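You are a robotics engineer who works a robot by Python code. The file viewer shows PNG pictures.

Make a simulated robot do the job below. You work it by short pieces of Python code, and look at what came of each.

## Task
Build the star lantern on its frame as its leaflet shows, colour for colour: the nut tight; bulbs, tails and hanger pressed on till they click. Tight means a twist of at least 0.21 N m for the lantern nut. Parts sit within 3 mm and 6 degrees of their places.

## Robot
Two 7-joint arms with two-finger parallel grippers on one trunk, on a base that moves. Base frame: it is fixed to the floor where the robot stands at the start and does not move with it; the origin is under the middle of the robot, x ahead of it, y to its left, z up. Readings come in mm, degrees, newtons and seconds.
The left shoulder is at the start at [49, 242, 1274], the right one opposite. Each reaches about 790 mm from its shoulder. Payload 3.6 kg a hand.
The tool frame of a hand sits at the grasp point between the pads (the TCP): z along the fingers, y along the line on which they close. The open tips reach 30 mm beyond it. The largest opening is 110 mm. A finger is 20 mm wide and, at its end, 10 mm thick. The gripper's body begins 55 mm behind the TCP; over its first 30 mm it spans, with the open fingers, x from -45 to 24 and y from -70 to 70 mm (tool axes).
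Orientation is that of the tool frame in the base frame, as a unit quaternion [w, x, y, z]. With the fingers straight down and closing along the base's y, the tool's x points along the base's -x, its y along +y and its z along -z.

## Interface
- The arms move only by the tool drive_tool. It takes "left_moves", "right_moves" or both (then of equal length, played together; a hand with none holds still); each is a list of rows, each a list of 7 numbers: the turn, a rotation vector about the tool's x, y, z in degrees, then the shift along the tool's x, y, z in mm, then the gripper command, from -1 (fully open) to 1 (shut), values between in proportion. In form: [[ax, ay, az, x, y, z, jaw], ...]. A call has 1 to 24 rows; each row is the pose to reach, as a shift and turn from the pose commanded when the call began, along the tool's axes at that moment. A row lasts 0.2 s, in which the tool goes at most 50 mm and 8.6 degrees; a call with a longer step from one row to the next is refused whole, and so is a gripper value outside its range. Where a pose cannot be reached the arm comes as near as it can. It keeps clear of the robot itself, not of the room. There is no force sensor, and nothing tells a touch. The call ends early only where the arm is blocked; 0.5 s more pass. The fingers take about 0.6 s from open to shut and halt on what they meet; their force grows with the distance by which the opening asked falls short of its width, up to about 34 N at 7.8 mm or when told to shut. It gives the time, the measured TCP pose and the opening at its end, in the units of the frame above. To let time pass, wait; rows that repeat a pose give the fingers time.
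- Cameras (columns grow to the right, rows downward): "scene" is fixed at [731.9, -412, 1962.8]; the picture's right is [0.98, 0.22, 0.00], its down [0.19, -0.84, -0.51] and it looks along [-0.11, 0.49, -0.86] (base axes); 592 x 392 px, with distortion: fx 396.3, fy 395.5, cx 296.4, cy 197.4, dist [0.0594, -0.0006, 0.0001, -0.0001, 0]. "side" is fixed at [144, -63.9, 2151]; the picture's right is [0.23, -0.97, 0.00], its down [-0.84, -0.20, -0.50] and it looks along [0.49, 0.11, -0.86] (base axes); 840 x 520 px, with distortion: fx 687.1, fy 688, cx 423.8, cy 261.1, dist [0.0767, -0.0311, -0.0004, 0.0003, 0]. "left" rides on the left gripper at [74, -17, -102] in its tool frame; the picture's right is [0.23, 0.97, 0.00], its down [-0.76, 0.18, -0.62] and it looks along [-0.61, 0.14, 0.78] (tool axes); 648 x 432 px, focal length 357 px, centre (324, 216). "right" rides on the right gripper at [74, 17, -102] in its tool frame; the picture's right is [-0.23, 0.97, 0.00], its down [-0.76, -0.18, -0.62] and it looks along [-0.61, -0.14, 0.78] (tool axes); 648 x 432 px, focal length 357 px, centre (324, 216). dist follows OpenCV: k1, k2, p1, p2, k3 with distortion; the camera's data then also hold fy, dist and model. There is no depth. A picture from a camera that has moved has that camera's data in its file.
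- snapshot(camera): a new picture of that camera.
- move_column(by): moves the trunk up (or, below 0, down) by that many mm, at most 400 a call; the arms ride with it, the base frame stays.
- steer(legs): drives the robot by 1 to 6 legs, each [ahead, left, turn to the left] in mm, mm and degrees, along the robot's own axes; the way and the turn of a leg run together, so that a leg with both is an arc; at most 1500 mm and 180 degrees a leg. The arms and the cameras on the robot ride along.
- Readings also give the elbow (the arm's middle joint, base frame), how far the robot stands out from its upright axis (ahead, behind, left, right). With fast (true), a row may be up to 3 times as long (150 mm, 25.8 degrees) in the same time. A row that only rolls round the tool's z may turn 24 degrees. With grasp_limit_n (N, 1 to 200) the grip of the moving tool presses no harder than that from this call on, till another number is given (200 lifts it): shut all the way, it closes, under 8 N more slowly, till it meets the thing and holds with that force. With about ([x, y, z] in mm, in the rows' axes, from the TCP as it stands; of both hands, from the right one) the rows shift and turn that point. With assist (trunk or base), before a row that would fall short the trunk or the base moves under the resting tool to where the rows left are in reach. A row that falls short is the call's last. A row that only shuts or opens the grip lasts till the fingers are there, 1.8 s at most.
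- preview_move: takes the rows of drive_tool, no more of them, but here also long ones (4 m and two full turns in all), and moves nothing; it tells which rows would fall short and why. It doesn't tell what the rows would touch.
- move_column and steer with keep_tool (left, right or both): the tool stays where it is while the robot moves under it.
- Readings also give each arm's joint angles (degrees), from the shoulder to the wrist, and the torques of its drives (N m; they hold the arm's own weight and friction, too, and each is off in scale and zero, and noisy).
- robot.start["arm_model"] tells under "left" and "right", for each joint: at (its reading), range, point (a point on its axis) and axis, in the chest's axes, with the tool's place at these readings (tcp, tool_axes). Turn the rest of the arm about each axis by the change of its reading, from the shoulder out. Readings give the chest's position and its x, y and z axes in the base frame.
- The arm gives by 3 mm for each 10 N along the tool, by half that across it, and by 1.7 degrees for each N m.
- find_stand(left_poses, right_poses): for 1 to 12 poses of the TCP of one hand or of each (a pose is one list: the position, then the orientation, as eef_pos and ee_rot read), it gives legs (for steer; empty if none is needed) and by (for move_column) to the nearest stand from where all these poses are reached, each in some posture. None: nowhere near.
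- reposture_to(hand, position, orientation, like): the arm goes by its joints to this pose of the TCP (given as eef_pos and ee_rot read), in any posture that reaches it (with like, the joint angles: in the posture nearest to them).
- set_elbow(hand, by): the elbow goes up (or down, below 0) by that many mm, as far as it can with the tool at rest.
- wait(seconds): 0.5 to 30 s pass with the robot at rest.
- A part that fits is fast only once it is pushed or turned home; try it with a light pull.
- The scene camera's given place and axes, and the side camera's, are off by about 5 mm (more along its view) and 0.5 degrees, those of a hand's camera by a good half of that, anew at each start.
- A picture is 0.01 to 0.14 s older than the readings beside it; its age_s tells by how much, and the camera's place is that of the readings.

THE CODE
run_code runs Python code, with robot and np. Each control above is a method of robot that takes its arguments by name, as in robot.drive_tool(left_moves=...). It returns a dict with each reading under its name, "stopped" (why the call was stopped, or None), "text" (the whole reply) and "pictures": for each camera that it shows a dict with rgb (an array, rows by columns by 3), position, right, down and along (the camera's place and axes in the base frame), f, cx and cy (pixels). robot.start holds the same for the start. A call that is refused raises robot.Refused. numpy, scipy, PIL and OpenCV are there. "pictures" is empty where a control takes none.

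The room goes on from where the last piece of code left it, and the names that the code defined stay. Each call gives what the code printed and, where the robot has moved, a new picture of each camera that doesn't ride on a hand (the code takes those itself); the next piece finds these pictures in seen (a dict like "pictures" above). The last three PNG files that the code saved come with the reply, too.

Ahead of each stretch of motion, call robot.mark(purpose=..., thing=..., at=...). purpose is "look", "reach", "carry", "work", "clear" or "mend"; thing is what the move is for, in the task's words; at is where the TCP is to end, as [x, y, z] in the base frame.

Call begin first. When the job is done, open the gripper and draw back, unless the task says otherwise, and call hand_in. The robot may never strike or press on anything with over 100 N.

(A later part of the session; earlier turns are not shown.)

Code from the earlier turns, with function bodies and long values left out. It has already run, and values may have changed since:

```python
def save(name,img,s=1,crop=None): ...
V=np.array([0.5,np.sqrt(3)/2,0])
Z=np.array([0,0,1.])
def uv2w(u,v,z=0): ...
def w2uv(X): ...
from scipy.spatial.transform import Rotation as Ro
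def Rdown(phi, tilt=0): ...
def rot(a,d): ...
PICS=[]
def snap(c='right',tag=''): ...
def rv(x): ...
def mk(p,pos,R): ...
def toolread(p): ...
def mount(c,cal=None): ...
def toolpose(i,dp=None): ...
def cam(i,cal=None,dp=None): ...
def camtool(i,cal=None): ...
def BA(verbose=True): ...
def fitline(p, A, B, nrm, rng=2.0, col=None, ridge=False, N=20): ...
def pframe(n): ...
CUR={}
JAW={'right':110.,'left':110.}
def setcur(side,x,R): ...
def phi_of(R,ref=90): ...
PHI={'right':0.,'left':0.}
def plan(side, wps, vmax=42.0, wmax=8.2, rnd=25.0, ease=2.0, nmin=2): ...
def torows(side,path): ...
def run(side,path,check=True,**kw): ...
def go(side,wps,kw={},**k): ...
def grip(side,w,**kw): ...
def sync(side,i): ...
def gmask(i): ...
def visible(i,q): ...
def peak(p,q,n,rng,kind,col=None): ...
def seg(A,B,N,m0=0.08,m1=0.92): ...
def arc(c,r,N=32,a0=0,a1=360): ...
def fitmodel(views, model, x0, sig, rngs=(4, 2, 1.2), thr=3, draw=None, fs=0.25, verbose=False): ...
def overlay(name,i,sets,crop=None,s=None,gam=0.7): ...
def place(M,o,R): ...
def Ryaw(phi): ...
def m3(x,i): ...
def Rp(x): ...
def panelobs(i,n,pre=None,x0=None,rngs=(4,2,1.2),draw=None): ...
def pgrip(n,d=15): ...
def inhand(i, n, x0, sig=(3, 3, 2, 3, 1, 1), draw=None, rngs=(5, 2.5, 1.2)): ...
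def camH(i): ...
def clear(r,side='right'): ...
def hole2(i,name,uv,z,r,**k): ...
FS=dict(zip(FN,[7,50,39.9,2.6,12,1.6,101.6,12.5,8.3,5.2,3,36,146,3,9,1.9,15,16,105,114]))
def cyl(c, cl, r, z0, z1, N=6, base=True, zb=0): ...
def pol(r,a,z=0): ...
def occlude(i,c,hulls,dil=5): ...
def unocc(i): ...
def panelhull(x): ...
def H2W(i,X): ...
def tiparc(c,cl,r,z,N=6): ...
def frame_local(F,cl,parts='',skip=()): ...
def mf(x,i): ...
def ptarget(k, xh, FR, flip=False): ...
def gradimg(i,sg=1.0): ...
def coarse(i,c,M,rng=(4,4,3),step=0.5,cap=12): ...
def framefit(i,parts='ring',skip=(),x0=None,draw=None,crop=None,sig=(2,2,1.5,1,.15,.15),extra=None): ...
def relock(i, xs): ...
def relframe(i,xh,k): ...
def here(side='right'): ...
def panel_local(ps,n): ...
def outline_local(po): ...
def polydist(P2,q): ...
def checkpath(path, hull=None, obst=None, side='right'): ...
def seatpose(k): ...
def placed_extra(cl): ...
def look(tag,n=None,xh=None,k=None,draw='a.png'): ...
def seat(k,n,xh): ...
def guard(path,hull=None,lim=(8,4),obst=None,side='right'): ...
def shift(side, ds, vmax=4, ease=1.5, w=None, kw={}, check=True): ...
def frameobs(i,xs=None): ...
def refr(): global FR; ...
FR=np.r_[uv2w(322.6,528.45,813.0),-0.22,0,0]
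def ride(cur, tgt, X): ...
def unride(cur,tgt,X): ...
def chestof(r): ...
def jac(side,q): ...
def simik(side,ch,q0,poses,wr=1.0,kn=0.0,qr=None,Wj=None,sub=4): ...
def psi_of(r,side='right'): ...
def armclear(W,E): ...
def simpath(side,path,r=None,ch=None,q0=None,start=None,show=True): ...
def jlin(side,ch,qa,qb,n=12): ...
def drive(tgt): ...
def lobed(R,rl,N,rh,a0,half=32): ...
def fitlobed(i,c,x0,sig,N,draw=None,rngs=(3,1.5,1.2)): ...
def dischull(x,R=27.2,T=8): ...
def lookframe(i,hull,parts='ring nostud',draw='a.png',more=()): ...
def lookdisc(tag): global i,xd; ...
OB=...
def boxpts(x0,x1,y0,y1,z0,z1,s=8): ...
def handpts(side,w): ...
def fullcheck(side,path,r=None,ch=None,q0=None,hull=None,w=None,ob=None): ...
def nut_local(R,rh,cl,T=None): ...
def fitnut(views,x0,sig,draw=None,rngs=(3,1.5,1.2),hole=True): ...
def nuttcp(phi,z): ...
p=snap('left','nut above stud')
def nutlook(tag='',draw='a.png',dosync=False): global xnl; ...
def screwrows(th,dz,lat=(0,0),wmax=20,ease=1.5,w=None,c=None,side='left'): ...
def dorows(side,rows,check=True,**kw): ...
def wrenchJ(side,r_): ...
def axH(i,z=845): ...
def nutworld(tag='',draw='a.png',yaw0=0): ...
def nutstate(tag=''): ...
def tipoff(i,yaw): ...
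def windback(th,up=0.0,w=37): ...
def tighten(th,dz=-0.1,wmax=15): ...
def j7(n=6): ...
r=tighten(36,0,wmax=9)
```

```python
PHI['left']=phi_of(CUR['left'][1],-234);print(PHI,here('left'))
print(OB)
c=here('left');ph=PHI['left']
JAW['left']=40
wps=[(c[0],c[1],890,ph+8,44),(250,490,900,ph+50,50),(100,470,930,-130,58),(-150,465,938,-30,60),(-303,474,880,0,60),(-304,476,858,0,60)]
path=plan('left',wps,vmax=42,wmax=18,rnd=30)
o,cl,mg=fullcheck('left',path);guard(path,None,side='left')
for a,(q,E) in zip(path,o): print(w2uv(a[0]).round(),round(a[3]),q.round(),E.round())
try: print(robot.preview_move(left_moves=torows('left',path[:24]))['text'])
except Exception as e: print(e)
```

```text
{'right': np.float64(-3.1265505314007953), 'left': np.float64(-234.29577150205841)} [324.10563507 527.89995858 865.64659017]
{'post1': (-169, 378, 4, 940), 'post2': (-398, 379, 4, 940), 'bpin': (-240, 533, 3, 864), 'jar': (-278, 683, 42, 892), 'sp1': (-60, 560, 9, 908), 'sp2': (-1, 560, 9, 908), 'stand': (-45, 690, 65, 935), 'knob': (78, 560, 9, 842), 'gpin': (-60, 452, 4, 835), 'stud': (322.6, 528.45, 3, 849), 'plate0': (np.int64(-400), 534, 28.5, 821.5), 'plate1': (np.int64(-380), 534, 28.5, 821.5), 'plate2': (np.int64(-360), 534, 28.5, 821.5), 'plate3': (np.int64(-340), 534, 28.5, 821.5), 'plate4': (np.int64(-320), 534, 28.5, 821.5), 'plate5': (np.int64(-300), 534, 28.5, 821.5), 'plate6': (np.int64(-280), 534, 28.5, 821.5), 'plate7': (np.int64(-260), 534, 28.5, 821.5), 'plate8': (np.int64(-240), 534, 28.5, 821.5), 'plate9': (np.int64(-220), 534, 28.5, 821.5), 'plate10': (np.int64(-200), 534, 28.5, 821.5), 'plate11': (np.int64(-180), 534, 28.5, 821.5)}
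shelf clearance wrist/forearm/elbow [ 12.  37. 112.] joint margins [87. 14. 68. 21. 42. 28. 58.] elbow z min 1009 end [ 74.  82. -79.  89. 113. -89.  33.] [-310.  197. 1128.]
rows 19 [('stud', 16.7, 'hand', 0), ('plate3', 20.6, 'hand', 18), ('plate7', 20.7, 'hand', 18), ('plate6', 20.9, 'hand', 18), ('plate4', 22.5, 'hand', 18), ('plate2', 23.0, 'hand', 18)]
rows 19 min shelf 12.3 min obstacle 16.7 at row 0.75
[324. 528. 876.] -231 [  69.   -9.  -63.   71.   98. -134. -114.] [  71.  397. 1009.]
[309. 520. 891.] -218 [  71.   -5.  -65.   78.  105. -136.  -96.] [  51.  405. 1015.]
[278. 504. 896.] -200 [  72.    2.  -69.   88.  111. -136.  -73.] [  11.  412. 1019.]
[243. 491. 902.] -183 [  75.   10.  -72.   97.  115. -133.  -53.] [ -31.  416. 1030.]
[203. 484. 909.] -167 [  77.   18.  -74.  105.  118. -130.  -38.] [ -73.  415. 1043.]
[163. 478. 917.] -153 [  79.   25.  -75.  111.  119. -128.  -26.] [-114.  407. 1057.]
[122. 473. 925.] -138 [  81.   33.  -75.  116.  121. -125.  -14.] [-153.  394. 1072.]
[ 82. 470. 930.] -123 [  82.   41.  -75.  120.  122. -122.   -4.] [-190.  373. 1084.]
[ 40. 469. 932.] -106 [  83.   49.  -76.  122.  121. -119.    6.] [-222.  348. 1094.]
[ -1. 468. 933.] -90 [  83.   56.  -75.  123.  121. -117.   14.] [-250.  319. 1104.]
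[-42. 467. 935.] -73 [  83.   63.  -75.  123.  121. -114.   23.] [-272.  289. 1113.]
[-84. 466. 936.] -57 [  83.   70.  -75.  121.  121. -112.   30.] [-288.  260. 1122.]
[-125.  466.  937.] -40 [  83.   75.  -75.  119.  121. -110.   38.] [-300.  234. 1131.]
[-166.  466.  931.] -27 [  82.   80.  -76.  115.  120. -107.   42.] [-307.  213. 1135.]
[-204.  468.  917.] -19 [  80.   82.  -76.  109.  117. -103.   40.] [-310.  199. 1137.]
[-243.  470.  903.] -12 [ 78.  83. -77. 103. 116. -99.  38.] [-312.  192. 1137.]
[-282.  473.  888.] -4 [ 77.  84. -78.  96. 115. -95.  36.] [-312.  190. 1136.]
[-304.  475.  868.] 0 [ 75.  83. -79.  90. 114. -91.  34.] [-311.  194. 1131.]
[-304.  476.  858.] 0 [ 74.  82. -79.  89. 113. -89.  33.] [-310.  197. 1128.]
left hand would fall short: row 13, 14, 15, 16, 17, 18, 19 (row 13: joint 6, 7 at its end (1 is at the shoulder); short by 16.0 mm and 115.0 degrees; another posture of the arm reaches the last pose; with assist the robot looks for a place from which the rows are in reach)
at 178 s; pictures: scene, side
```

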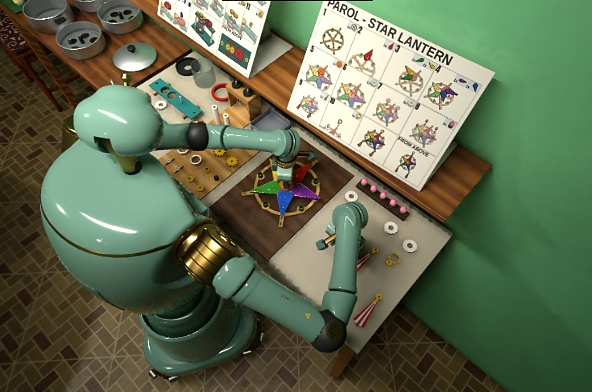

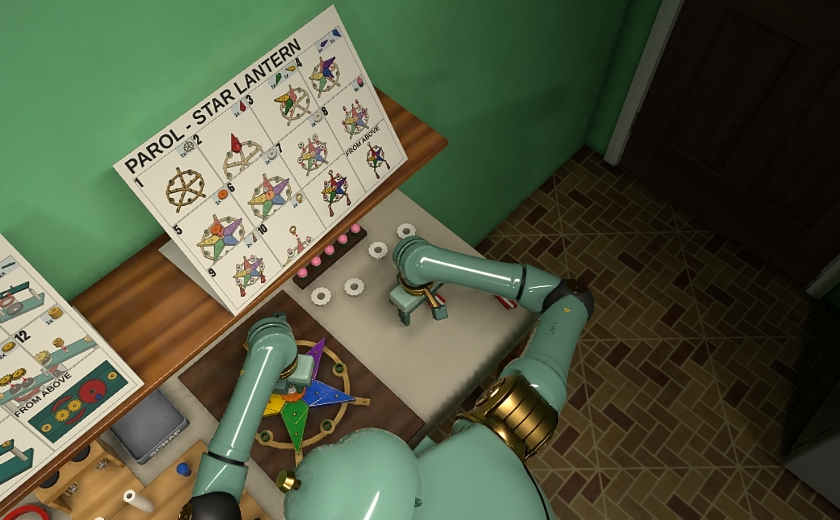

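```python
def rollrows(side,path):
    x0,R0=CUR[side];p0=phi_of(R0,PHI[side])
    return [[0,0,float(p0-ph),*map(float,R0.T@(x-x0)),float(np.clip(1-w/55,-1,1))] for x,R,w,ph in path]
wps=[(c[0],c[1],888,ph+8,44),(250,490,900,ph+50,50),(100,470,930,-130,58),(-150,465,938,-30,60),(-303,470,885,0,60),(-304,474,858,0,60)]
path=plan('left',wps,vmax=42,wmax=18,rnd=30)
o,cl,mg=fullcheck('left',path);guard(path,None,side='left')
rows=rollrows('left',path)
print(robot.preview_move(left_moves=rows)['text'])
# way back
sv=(CUR['left'],PHI['left'],JAW['left'])
setcur('left',uv2w(-305,479,830),Rdown(0));PHI['left']=0
pb=plan('left',[(-305,479,885,0,44),(-150,465,938,0,44),(100,475,930,0,44),(222,494,885,0,44),(225,497,865,0,44)],rnd=30)
o2,_,_=fullcheck('left',pb,q0=o[-1][0]);print(np.array([q for q,E in o2]).round())
CUR['left'],PHI['left'],JAW['left']=sv
```

```text
shelf clearance wrist/forearm/elbow [ 14.  38. 112.] joint margins [87. 14. 68. 21. 42. 28. 58.] elbow z min 1009 end [ 74.  82. -79.  89. 113. -89.  33.] [-311.  195. 1129.]
rows 19 [('stud', 16.7, 'hand', 0), ('plate3', 22.5, 'hand', 18), ('plate7', 22.6, 'hand', 18), ('plate6', 22.8, 'hand', 18), ('plate4', 24.3, 'hand', 18), ('plate2', 24.9, 'hand', 18)]
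rows 19 min shelf 13.5 min obstacle 16.7 at row 0.75
every row is in reach
shelf clearance wrist/forearm/elbow [32. 49. 77.] joint margins [76. 38. 60. 20. 37. 47. 50.] elbow z min 1084 end [  87.   15.  -87.   99.  113. -112.  120.] [ -58.  431. 1084.]
rows 17 [('plate3', 15.5, 'hand', 0), ('plate6', 15.6, 'hand', 0), ('plate4', 15.8, 'hand', 0), ('plate7', 16.3, 'hand', 0), ('plate5', 18.1, 'hand', 0), ('plate2', 19.3, 'hand', 0)]
[[  75.   83.  -79.   90.  114.  -91.   34.]
 [  78.   84.  -77.   92.  117.  -97.   37.]
 [  80.   85.  -76.   99.  119. -103.   46.]
 [  82.   84.  -75.  106.  121. -106.   55.]
 [  84.   82.  -75.  112.  123. -110.   64.]
 [  86.   80.  -75.  117.  126. -113.   74.]
 [  88.   75.  -75.  120.  127. -115.   83.]
 [  89.   69.  -77.  123.  127. -116.   91.]
 [  90.   63.  -78.  124.  127. -116.   99.]
 [  92.   56.  -80.  124.  127. -117.  106.]
 [  93.   49.  -82.  122.  126. -116.  112.]
 [  94.   41.  -83.  120.  126. -116.  117.]
 [  93.   34.  -85.  116.  124. -115.  120.]
 [  92.   27.  -86.  111.  121. -114.  121.]
 [  90.   20.  -86.  105.  118. -113.  122.]
 [  88.   15.  -87.  100.  115. -112.  121.]
 [  87.   15.  -87.   99.  113. -112.  120.]]
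at 178 s; pictures: scene, side
```

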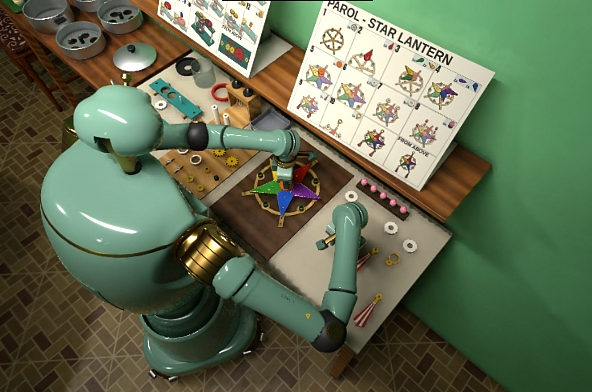

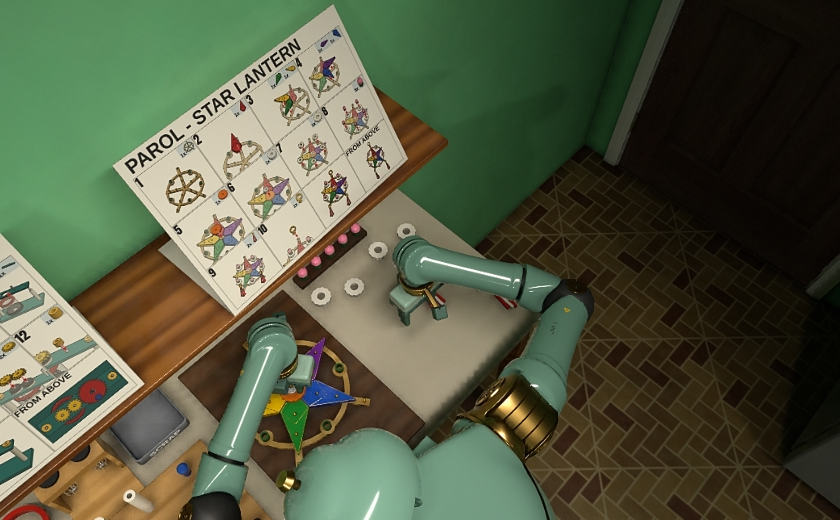

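```python
robot.mark(purpose='clear',thing='lantern nut',at=CUR['left'][0].tolist())
r=grip('left',40);print(r['left_joint torques'])
i=nutworld('nut released');ph=phi_of(toolpose(i)[1]);tipoff(i,122);save('b.png',PICS[i]['rgb'],2)
robot.mark(purpose='reach',thing='rosette',at=uv2w(-305,479,830).tolist())
r=dorows('left',rows)
p=snap('left','over w5');save('a.png',p['rgb'],2)
```

```text
left t 178.6 stop None tcp [323.1 527.8 865.9] phi 125.5 zax [-0.03  0.25] w 40.3 q [67.8, -9.7, -63.3, 70.2, 95.7, -132.2, -119.8] elb [  71.  394. 1002.]
[15.0, -6.14, 4.15, 3.91, -0.06, 0.16, -0.09]
pic 77 left nut released
n 233 mad 0.318 inl 0.85
frame 77 coarse [-2.5 -3.  -0.5] -> [320.87 526.81 813.01] [-0.89  0.01  0.22] sd [0.03 0.05 0.03 0.02 0.04 0.05]
hand [324.11 529.94 866.34] 126.18 dp [ 1.52  1.67 -0.  ] [-0.01 -0.22  0.67]
actual-cmd [0.01 2.04 0.69] [-0.31 -0.11  0.48] axis in hand [ -0.34   2.21 -21.33] [15.0, -6.14, 4.15, 3.91, -0.06, 0.16, -0.09]
77 nut z 845.39 R 13.72 yaw 119.0 tip [322.19 528.68 848.5 ] 1.99 hand z 866.34
Traceback (most recent call last):
  File "code115", line 5, in <module>
    r=dorows('left',rows)
  File "code85", line 15, in dorows
    r=robot.drive_tool(**{side+'_moves':rows},**kw);a=rows[-1]
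Refused: row 2 steps farther than a row can; nothing moved
at 179 s; pictures: scene, side, b.png
```

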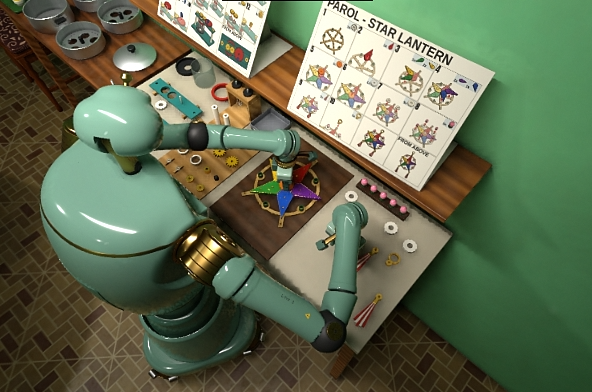

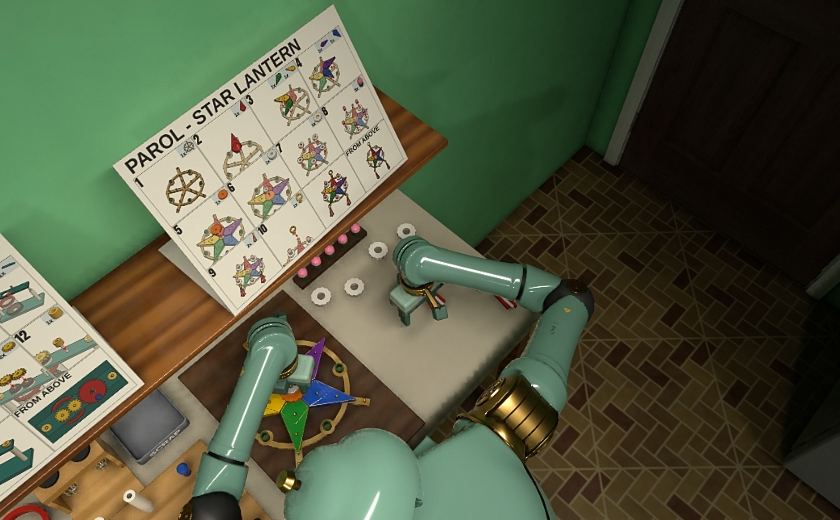

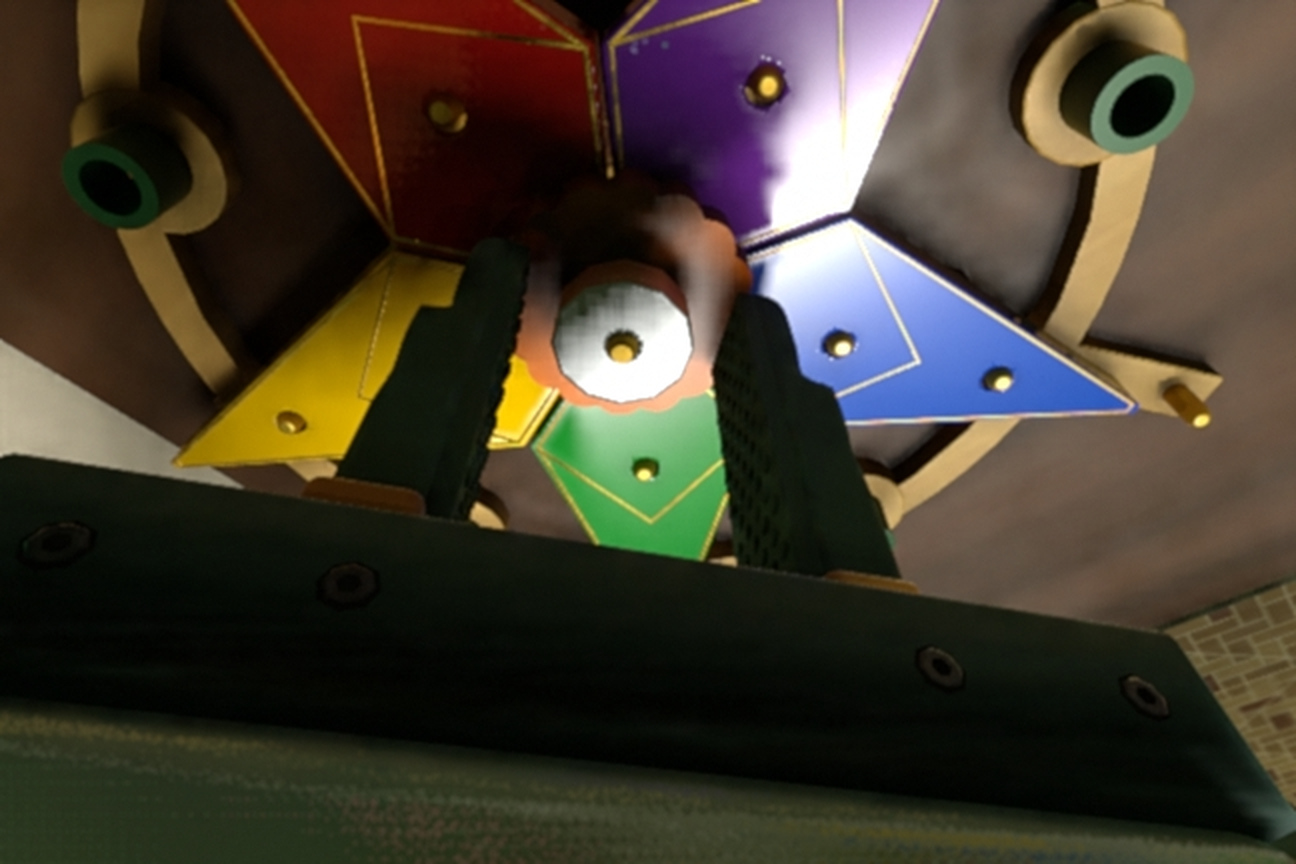

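```python
c=here('left');ph=PHI['left']
wps=[(c[0],c[1],888,ph+12,44),(250,490,900,ph+42,50),(100,470,930,-146,58),(-150,465,938,-72,60),(-200,465,925,-56,60)]
pathA=plan('left',wps,vmax=42,wmax=8.4,rnd=30,ease=1.5)
print(len(pathA))
o,cl,mg=fullcheck('left',pathA);guard(pathA,None,side='left')
sv=(CUR['left'],PHI['left'],JAW['left'])
setcur('left',pathA[-1][0],pathA[-1][1]);PHI['left']=-56;JAW['left']=60
pathB=plan('left',[(-303,470,885,-8,60),(-304,474,858,0,60)],rnd=30)
o2,_,_=fullcheck('left',pathB,q0=o[-1][0])
CUR['left'],PHI['left'],JAW['left']=sv
assert len(pathA)<=24 and cl>8
robot.mark(purpose='reach',thing='rosette',at=uv2w(-305,479,830).tolist())
r=run('left',pathA)
p=snap('left','to w5');save('a.png',p['rgb'],2)
```

```text
23
shelf clearance wrist/forearm/elbow [ 14.  38. 115.] joint margins [90. 14. 74. 21. 42. 28. 56.] elbow z min 1006 end [  75.   82.  -69.  111.  119. -106.    6.] [-310.  198. 1134.]
rows 23 [('stud', 16.3, 'hand', 0), ('post1', 37.1, 'hand', 21), ('sp2', 39.5, 'hand', 15), ('sp1', 40.2, 'hand', 16), ('bpin', 47.3, 'hand', 22), ('gpin', 69.8, 'hand', 16)]
rows 23 min shelf 13.6 min obstacle 16.3 at row 0.75
shelf clearance wrist/forearm/elbow [ 48.  86. 309.] joint margins [ 96.  63.  73.  34.  46.  59. 138.] elbow z min 1125 end [ 69.  82. -74.  89. 112. -90.  34.] [-310.  194. 1125.]
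rows 9 [('plate3', 22.5, 'hand', 8), ('plate7', 22.6, 'hand', 8), ('plate6', 22.8, 'hand', 8), ('plate4', 24.3, 'hand', 8), ('plate2', 24.9, 'hand', 8), ('plate8', 27.7, 'hand', 8)]
left t 184.0 stop None tcp [-200.7  472.3  926.4] phi -56.79 zax [-0.14 -0.22] w 59.7 q [73.9, 81.0, -68.0, 109.4, 118.9, -106.6, 4.9] elb [-311.  205. 1131.]
pic 78 left to w5
at 184 s; pictures: scene, side, a.png
```

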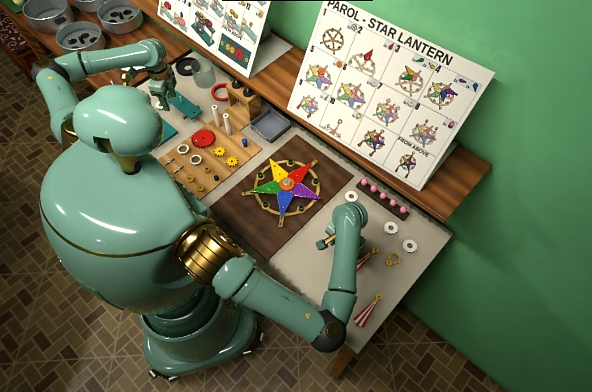

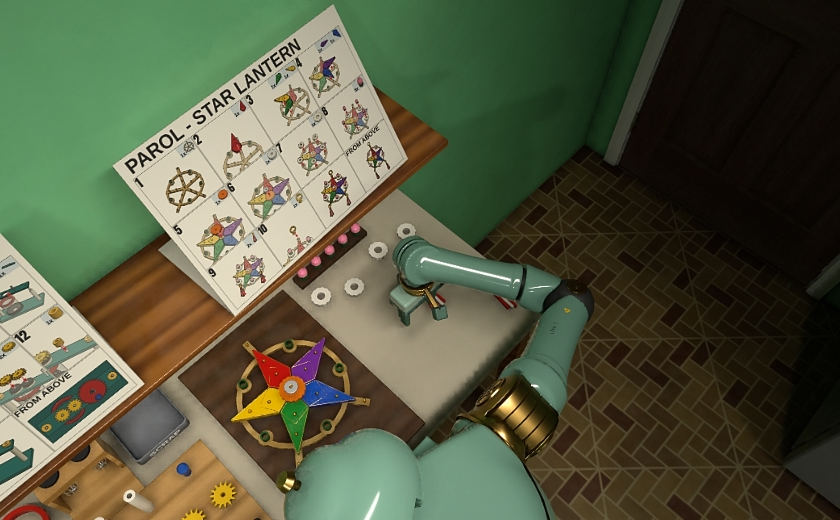

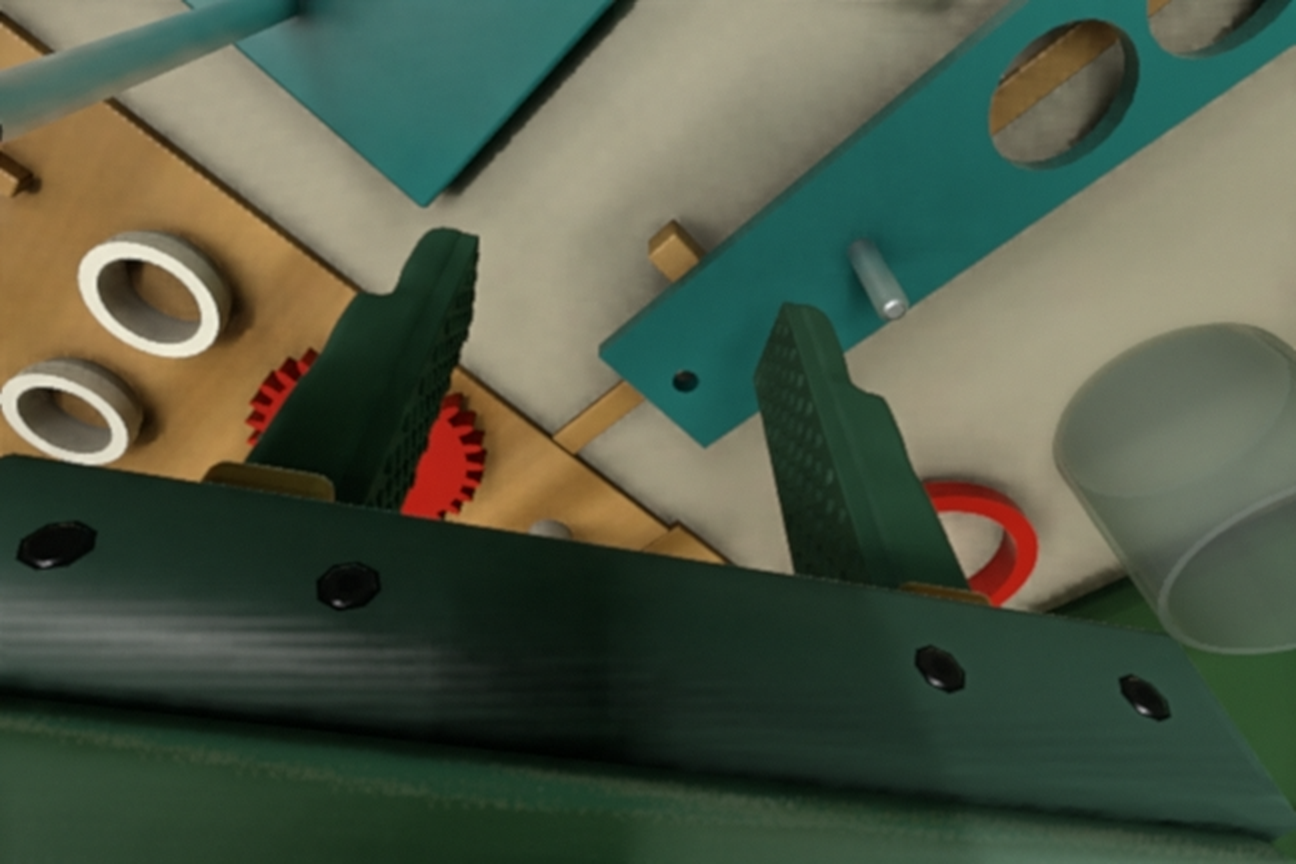

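```python
sync('left',78);PHI['left']=phi_of(CUR['left'][1],-56)
pathB=plan('left',[(-303,474,885,-8,60),(-304.5,477,856,0,60)],rnd=30)
o2,cl,_=fullcheck('left',pathB);assert cl>8
r=run('left',pathB)
p=snap('left','over w5');i=len(PICS)-1;save('b.png',p['rgb'],2)
best=[]
for yw in (0,10,20):
    x=fitlobed(i,cam(i),np.r_[uv2w(-305.5,479.5,806.5),yw,0,0,22,6,8.8],[3,3,0.01,10,0.01,0.01,1,1,0.5],12,draw='a.png',rngs=(6,3,1.5,1.2))
```

```text
sync: actual-assumed [-0.96  6.51  0.41] [-0.26  0.11 -0.76]
shelf clearance wrist/forearm/elbow [ 40.  79. 304.] joint margins [ 96.  63.  74.  35.  45.  58. 139.] elbow z min 1124 end [ 68.  82. -73.  89. 112. -90.  33.] [-310.  195. 1124.]
rows 9 [('plate3', 19.0, 'hand', 8), ('plate7', 19.2, 'hand', 8), ('plate6', 19.4, 'hand', 8), ('plate4', 21.2, 'hand', 8), ('plate2', 21.5, 'hand', 8), ('plate8', 24.9, 'hand', 8)]
left t 186.8 stop None tcp [-303.2  474.5  858.3] phi 0.26 zax [0.01 0.26] w 59.7 q [66.1, 82.0, -70.8, 89.6, 111.9, -89.7, 34.1] elb [-312.  194. 1122.]
pic 79 left over w5
n 100 mad 0.145 inl 1.0
79 [-304.68  479.48  806.5 ] [-5.22  0.   -0.   22.15  6.81  8.9 ] sd [0.01 0.01 0.01 0.13 0.01 0.01 0.02 0.24 0.01]
n 78 mad 0.151 inl 0.86
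79 [-304.67  479.44  806.5 ] [18.11  0.   -0.   23.14 15.53  8.92] sd [0.01 0.02 0.01 0.55 0.01 0.01 0.04 0.5  0.01]
n 100 mad 0.142 inl 1.0
79 [-304.68  479.48  806.5 ] [24.79  0.   -0.   22.15  6.75  8.9 ] sd [0.01 0.01 0.01 0.13 0.01 0.01 0.02 0.24 0.01]
at 187 s; pictures: scene, side, b.png, a.png
```

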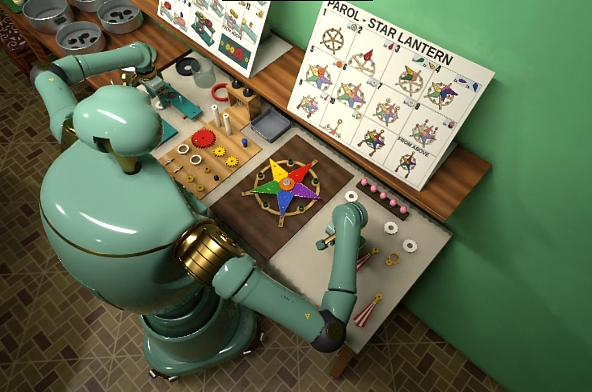

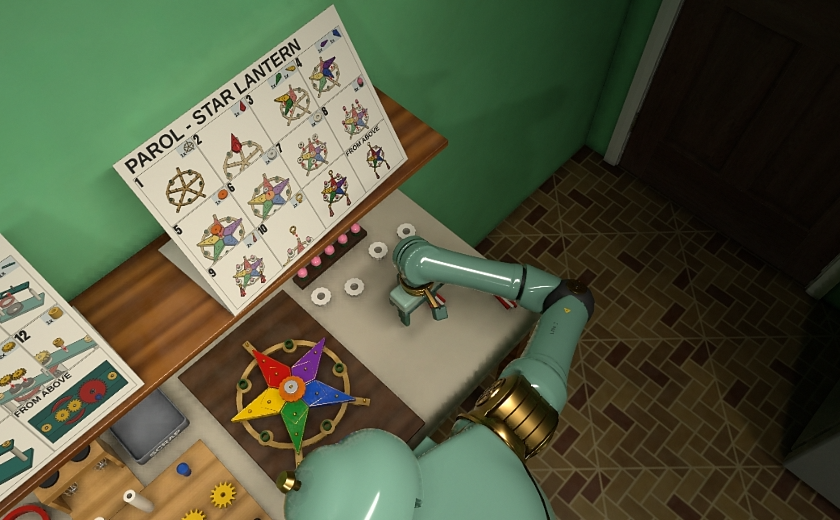

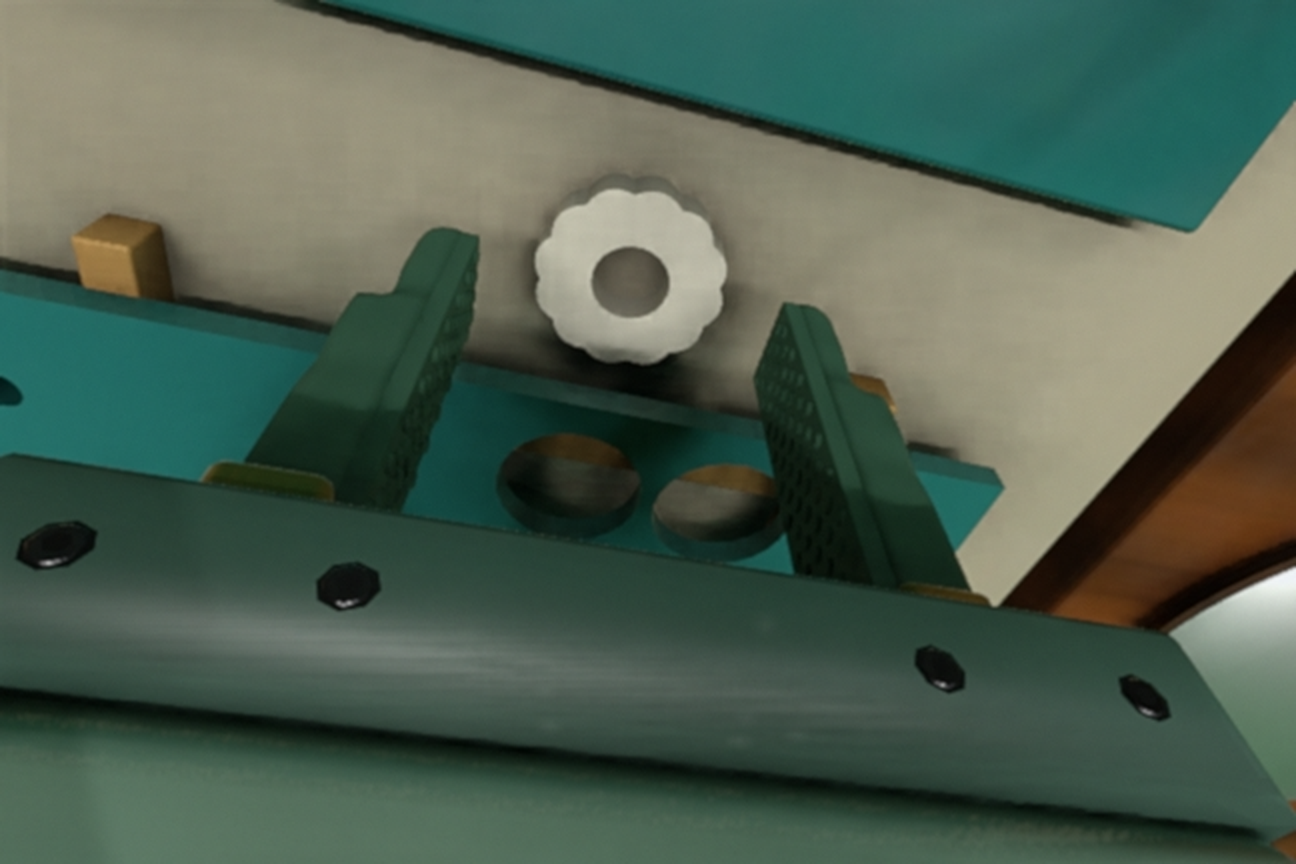

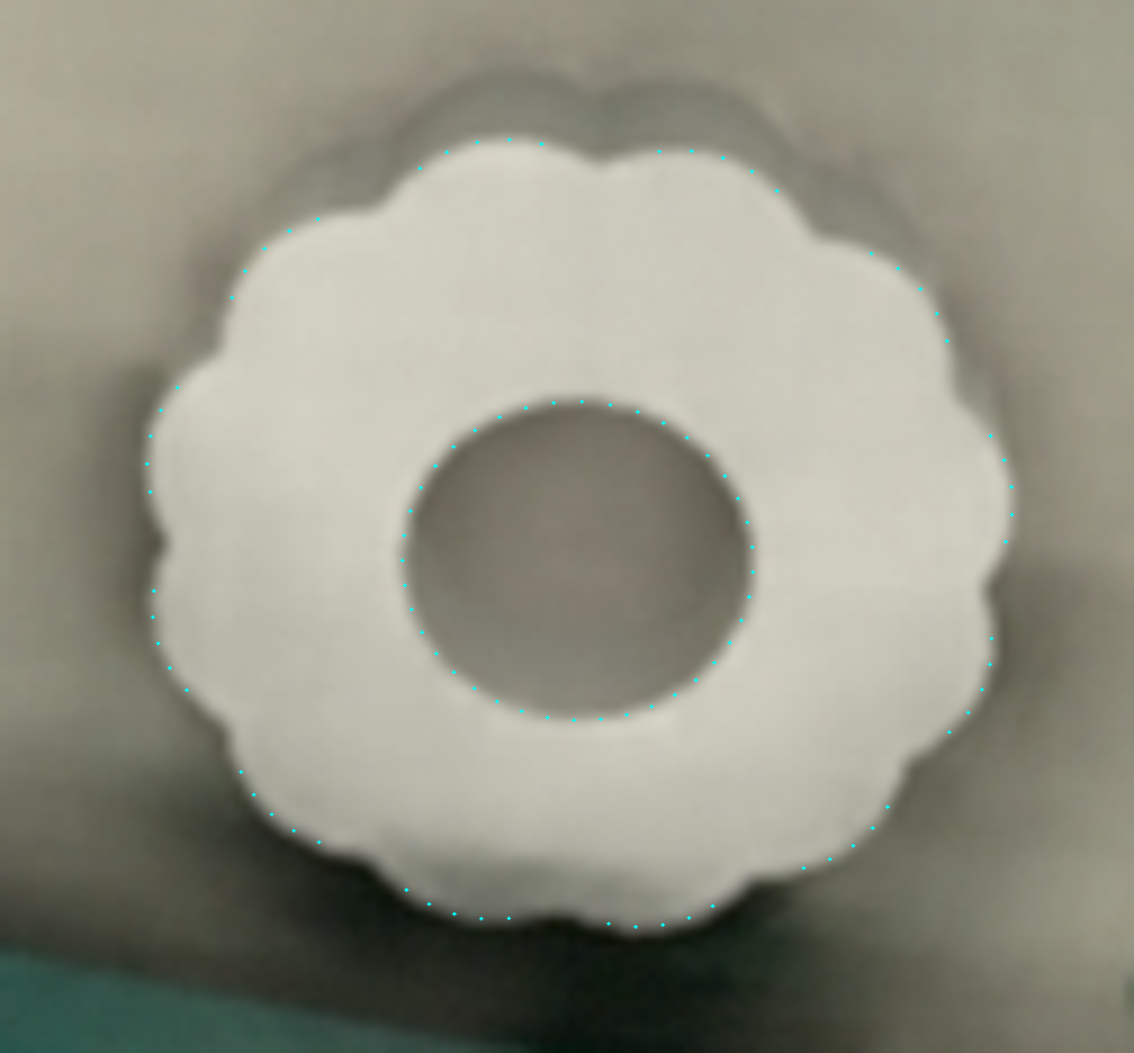

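```python
sync('left',79)
path=plan('left',[(-304.6,479.0,845,8,56),(-304.5,479.1,830.3,9.8,54)],vmax=14,wmax=6,rnd=8)
fullcheck('left',path)
r=run('left',path)
p=snap('left','at w5');i=len(PICS)-1
def fitros(i,c,x0,sig=[3,3,0.01,10,0.01,0.01,1,0.3,0.5],draw=None,rngs=(3,1.5,1.2)):
    return fitlobed(i,c,np.array(x0,float),sig,12,draw=draw,rngs=rngs)
x=fitros(i,cam(i),np.r_[uv2w(-304.7,479.5,806.5),-5.2,0,0,22.1,6.8,8.9],rngs=(6,3,1.5,1.2))
print(w2uv(toolpose(i)[0]))
r=dorows('left',[[0,0,0,0,0,0,1.0]]*2,grasp_limit_n=15)
p=snap('left','grip w5');i=len(PICS)-1
x=fitros(i,cam(i),x,rngs=(6,3,1.5,1.2),draw='a.png');print(w2uv(toolpose(i)[0]))
```

```text
sync: actual-assumed [ 1.31 -2.03  1.52] [ 0.18 -0.01  0.24]
shelf clearance wrist/forearm/elbow [ 68.  98. 302.] joint margins [104.  65.  75.  55.  52.  74. 131.] elbow z min 1113 end [ 64.  79. -72.  86. 110. -86.  41.] [-307.  203. 1113.]
rows 5 [('plate7', 8.5, 'hand', 4), ('plate6', 10.5, 'hand', 4), ('plate8', 15.4, 'hand', 4), ('plate5', 15.8, 'hand', 4), ('plate3', 20.5, 'hand', 3), ('plate4', 21.7, 'hand', 3)]
left t 188.3 stop None tcp [-306.8  479.1  830.9] phi 9.64 zax [ 0.1  -0.05] w 54.9 q [63.9, 79.2, -71.8, 85.7, 109.6, -85.7, 40.8] elb [-309.  204. 1110.]
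pic 80 left at w5
n 100 mad 0.141 inl 1.0
80 [-306.53  480.    806.5 ] [-5.33  0.   -0.   22.34  6.78  9.02] sd [0.01 0.01 0.01 0.1  0.01 0.01 0.01 0.13 0.01]
[-306.39660293  480.13797022  830.80018404]
left t 190.0 stop None tcp [-307.1  479.5  830.9] phi 9.64 zax [ 0.1  -0.05] w 41.6 q [63.9, 79.1, -71.8, 85.5, 109.7, -85.9, 40.8] elb [-307.  205. 1110.]
pic 81 left grip w5
n 79 mad 0.133 inl 1.0
81 [-306.98  478.8   806.5 ] [-5.17  0.   -0.   22.1   6.7   8.93] sd [0.01 0.01 0.01 0.13 0.01 0.01 0.01 0.15 0.01]
[-307.01667321  480.07833105  829.40815353]
at 190 s; pictures: scene, side, a.png
```

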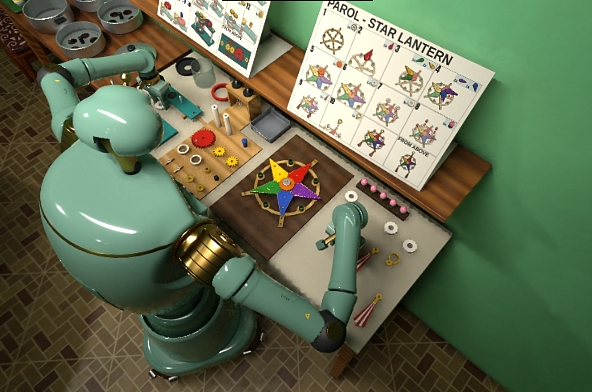

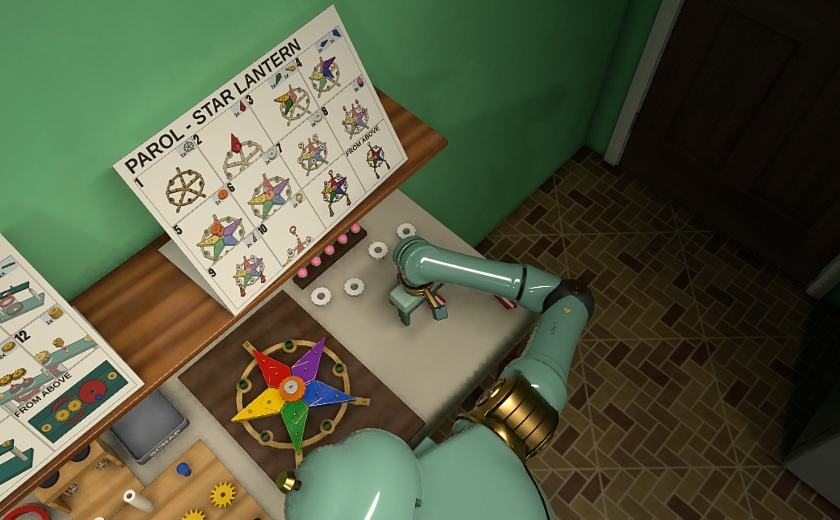

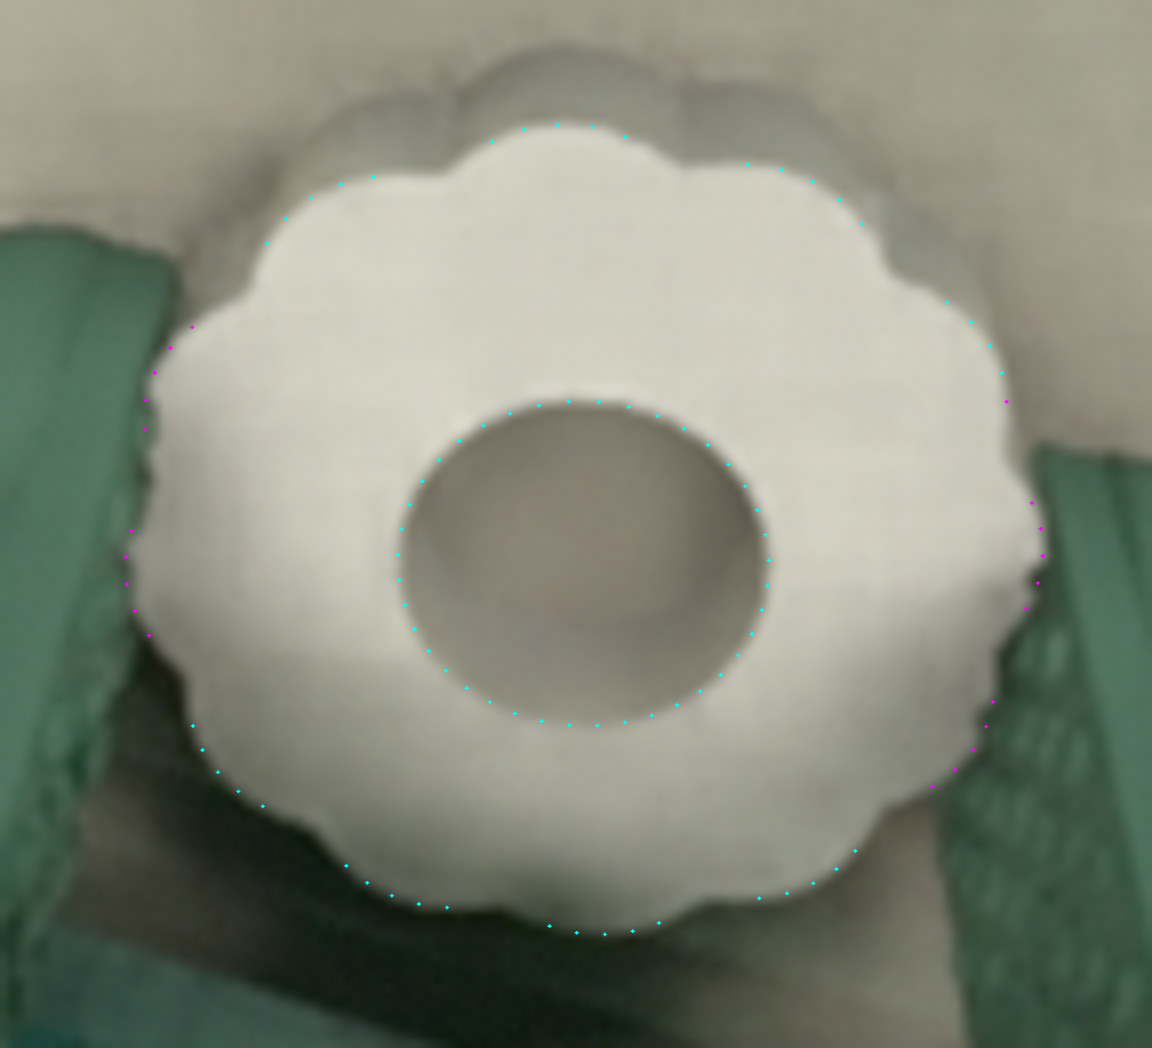

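```python
def rosmodel(x,i,c,T=None):
    R=Rp(x);M=lobed(x[6],x[7],12,x[8],0);cl=R.T@(c['position']-x[:3])
    if T is not None:
        for k in range(12):
            a=30*k
            if pol(1,a)@(cl-pol(x[6],a))>0.6*np.linalg.norm((cl-pol(x[6],a))[:2]): M.append((*arc(pol(x[6]-x[7],a)-T*Z,x[7],5,a-25,a+25),'edge',None))
    return place(M,x[:3],R)
def rosH(i,x0,sig=[2,2,2,5,0.01,0.01,0.001,0.001,0.2,0.001],draw=None,rngs=(4,2,1.2)):
    c=camH(i);m_=PICS[i].pop('mask',None)
    x,sd=fitmodel([(i,c)],lambda x,i:rosmodel(x,i,c,x[9]),np.array(x0,float),sig,rngs=rngs,draw=draw,verbose=True,thr=1.5)
    print('rosette in hand',w2uv(x[:3]).round(2),x[3:].round(2),'sd',sd.round(2));return x
xr=rosH(81,np.r_[uv2w(-0.2,-1.2,-22.6),-14.8,0,0,22.05,6.75,8.9,10],[2,2,2,5,3,3,0.001,0.001,0.2,2],draw='a.png')
def roshull(x): return np.array([[*(x[:2]+22.3*np.array([np.cos(a),np.sin(a)])),x[2]-z] for a in np.linspace(0,2*np.pi,16,endpoint=False) for z in(0,10)])
SOCK=[FR[:3]+rot(Z,FR[3])@(rot(Z,72*k+36)@V*101.6)+14*Z for k in range(5)];print(w2uv(SOCK).round(2));print(FS)
x81,R81=toolpose(81);x80,R80=toolpose(80);setcur('left',(x81+x80)/2,Ro.from_matrix([R81,R80]).mean().as_matrix())
c=here('left');JAW['left']=0
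t=w2uv(SOCK[1]-np.r_[xr[:2],0]);t[2]=871
path=plan('left',[(c[0],c[1],888,9.8,0),(-150,465,938,8,0),(100,475,930,3,0),(t[0]-2,t[1]-1,890,0,0),(*t,0,0)],rnd=30)
o,cl,mg=fullcheck('left',path,hull=roshull(xr),w=42);guard(path,roshull(xr),side='left');assert cl>3
robot.mark(purpose='carry',thing='rosette',at=uv2w(t[0],t[1],846).tolist())
r=run('left',path)
p=snap('left','ros hover');i=len(PICS)-1
xr=rosH(i,xr,[2,2,2,5,3,3,0.001,0.001,0.2,0.001])
lookframe(i,roshull(xr),draw='b.png')
print('hole bottom - socket top',w2uv(H2W(i,xr[:3]-10*Rp(xr)[:,2])[0]-SOCK[1]).round(2))
```

```text
n 93 mad 0.136 inl 0.99
rosette in hand [ -0.19  -1.25 -22.93] [-14.85   0.4   -0.08  22.05   6.75   8.92   9.86] sd [0.03 0.07 0.13 0.12 0.15 0.12 0.   0.   0.01 0.11]
[[263.2  610.87 827.  ]
 [225.85 497.43 827.  ]
 [322.21 426.85 827.  ]
 [419.11 496.68 827.  ]
 [382.63 610.42 827.  ]]
{'hw': 6.917136682857141, 'r1': 49.472357086588545, 'dp': 39.88, 'pr': 2.8705967874589637, 'ph': 13.483716719724557, 'ptr': 1.6, 'SR': 101.5722630545579, 'sh': 13.905144783752656, 'sro': 8.35199239344907, 'sri': 5.308920449369333, 'str': 2.7855205335770963, 'sth': 35.4082052930826, 'TR': 145.7114154622059, 'tr': 2.675185964903346, 'th': 11.7, 'ttr': 1.9, 'padr': 15.0, 'hubr': 155.661720726651, 'ri': 101.84429234881566, 'ro': 112.57212600796849}
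shelf clearance wrist/forearm/elbow [28. 48. 94.] joint margins [85. 37. 64. 22. 43. 46. 50.] elbow z min 1051 end [  80.   14.  -83.   96.  109. -115.  119.] [ -53.  421. 1051.]
rows 17 [('plate5', 4.8, 'hand', 1), ('plate4', 6.0, 'hand', 0), ('plate6', 9.2, 'hand', 0), ('plate7', 10.3, 'hand', 0), ('plate3', 14.0, 'hand', 0), ('plate8', 20.3, 'hand', 0)]
rows 17 min shelf 28.4 min obstacle 64.7 at row 16.75
left t 193.9 stop None tcp [228.5 501.1 869.7] phi 0.26 zax [-0.04  0.16] w 41.6 q [81.0, 13.9, -84.2, 95.6, 108.7, -113.3, 117.9] elb [ -53.  420. 1056.]
pic 82 left ros hover
n 92 mad 0.137 inl 0.96
rosette in hand [ -0.15  -1.61 -22.21] [-14.98  -0.57   0.08  22.05   6.75   8.84   9.86] sd [0.02 0.05 0.1  0.14 0.12 0.13 0.   0.   0.01 0.  ]
n 22 mad 0.239 inl 0.95
frame 82 coarse [-2.  3. -3.] -> [321.56 530.65 811.07] [-0.21  0.6   0.01] sd [0.08 0.41 0.71 0.96 0.37 0.14]
hand [228.57 499.24 871.91] 0.25 dp [ 1.03 -1.57  2.23] [-0.6  -0.01 -0.01]
sync: actual-assumed [2.53 0.57 0.91] [-0.42 -0.    0.25]
hole bottom - socket top [ 2.57 -0.12 12.71]
at 194 s; pictures: scene, side, a.png, b.png
```

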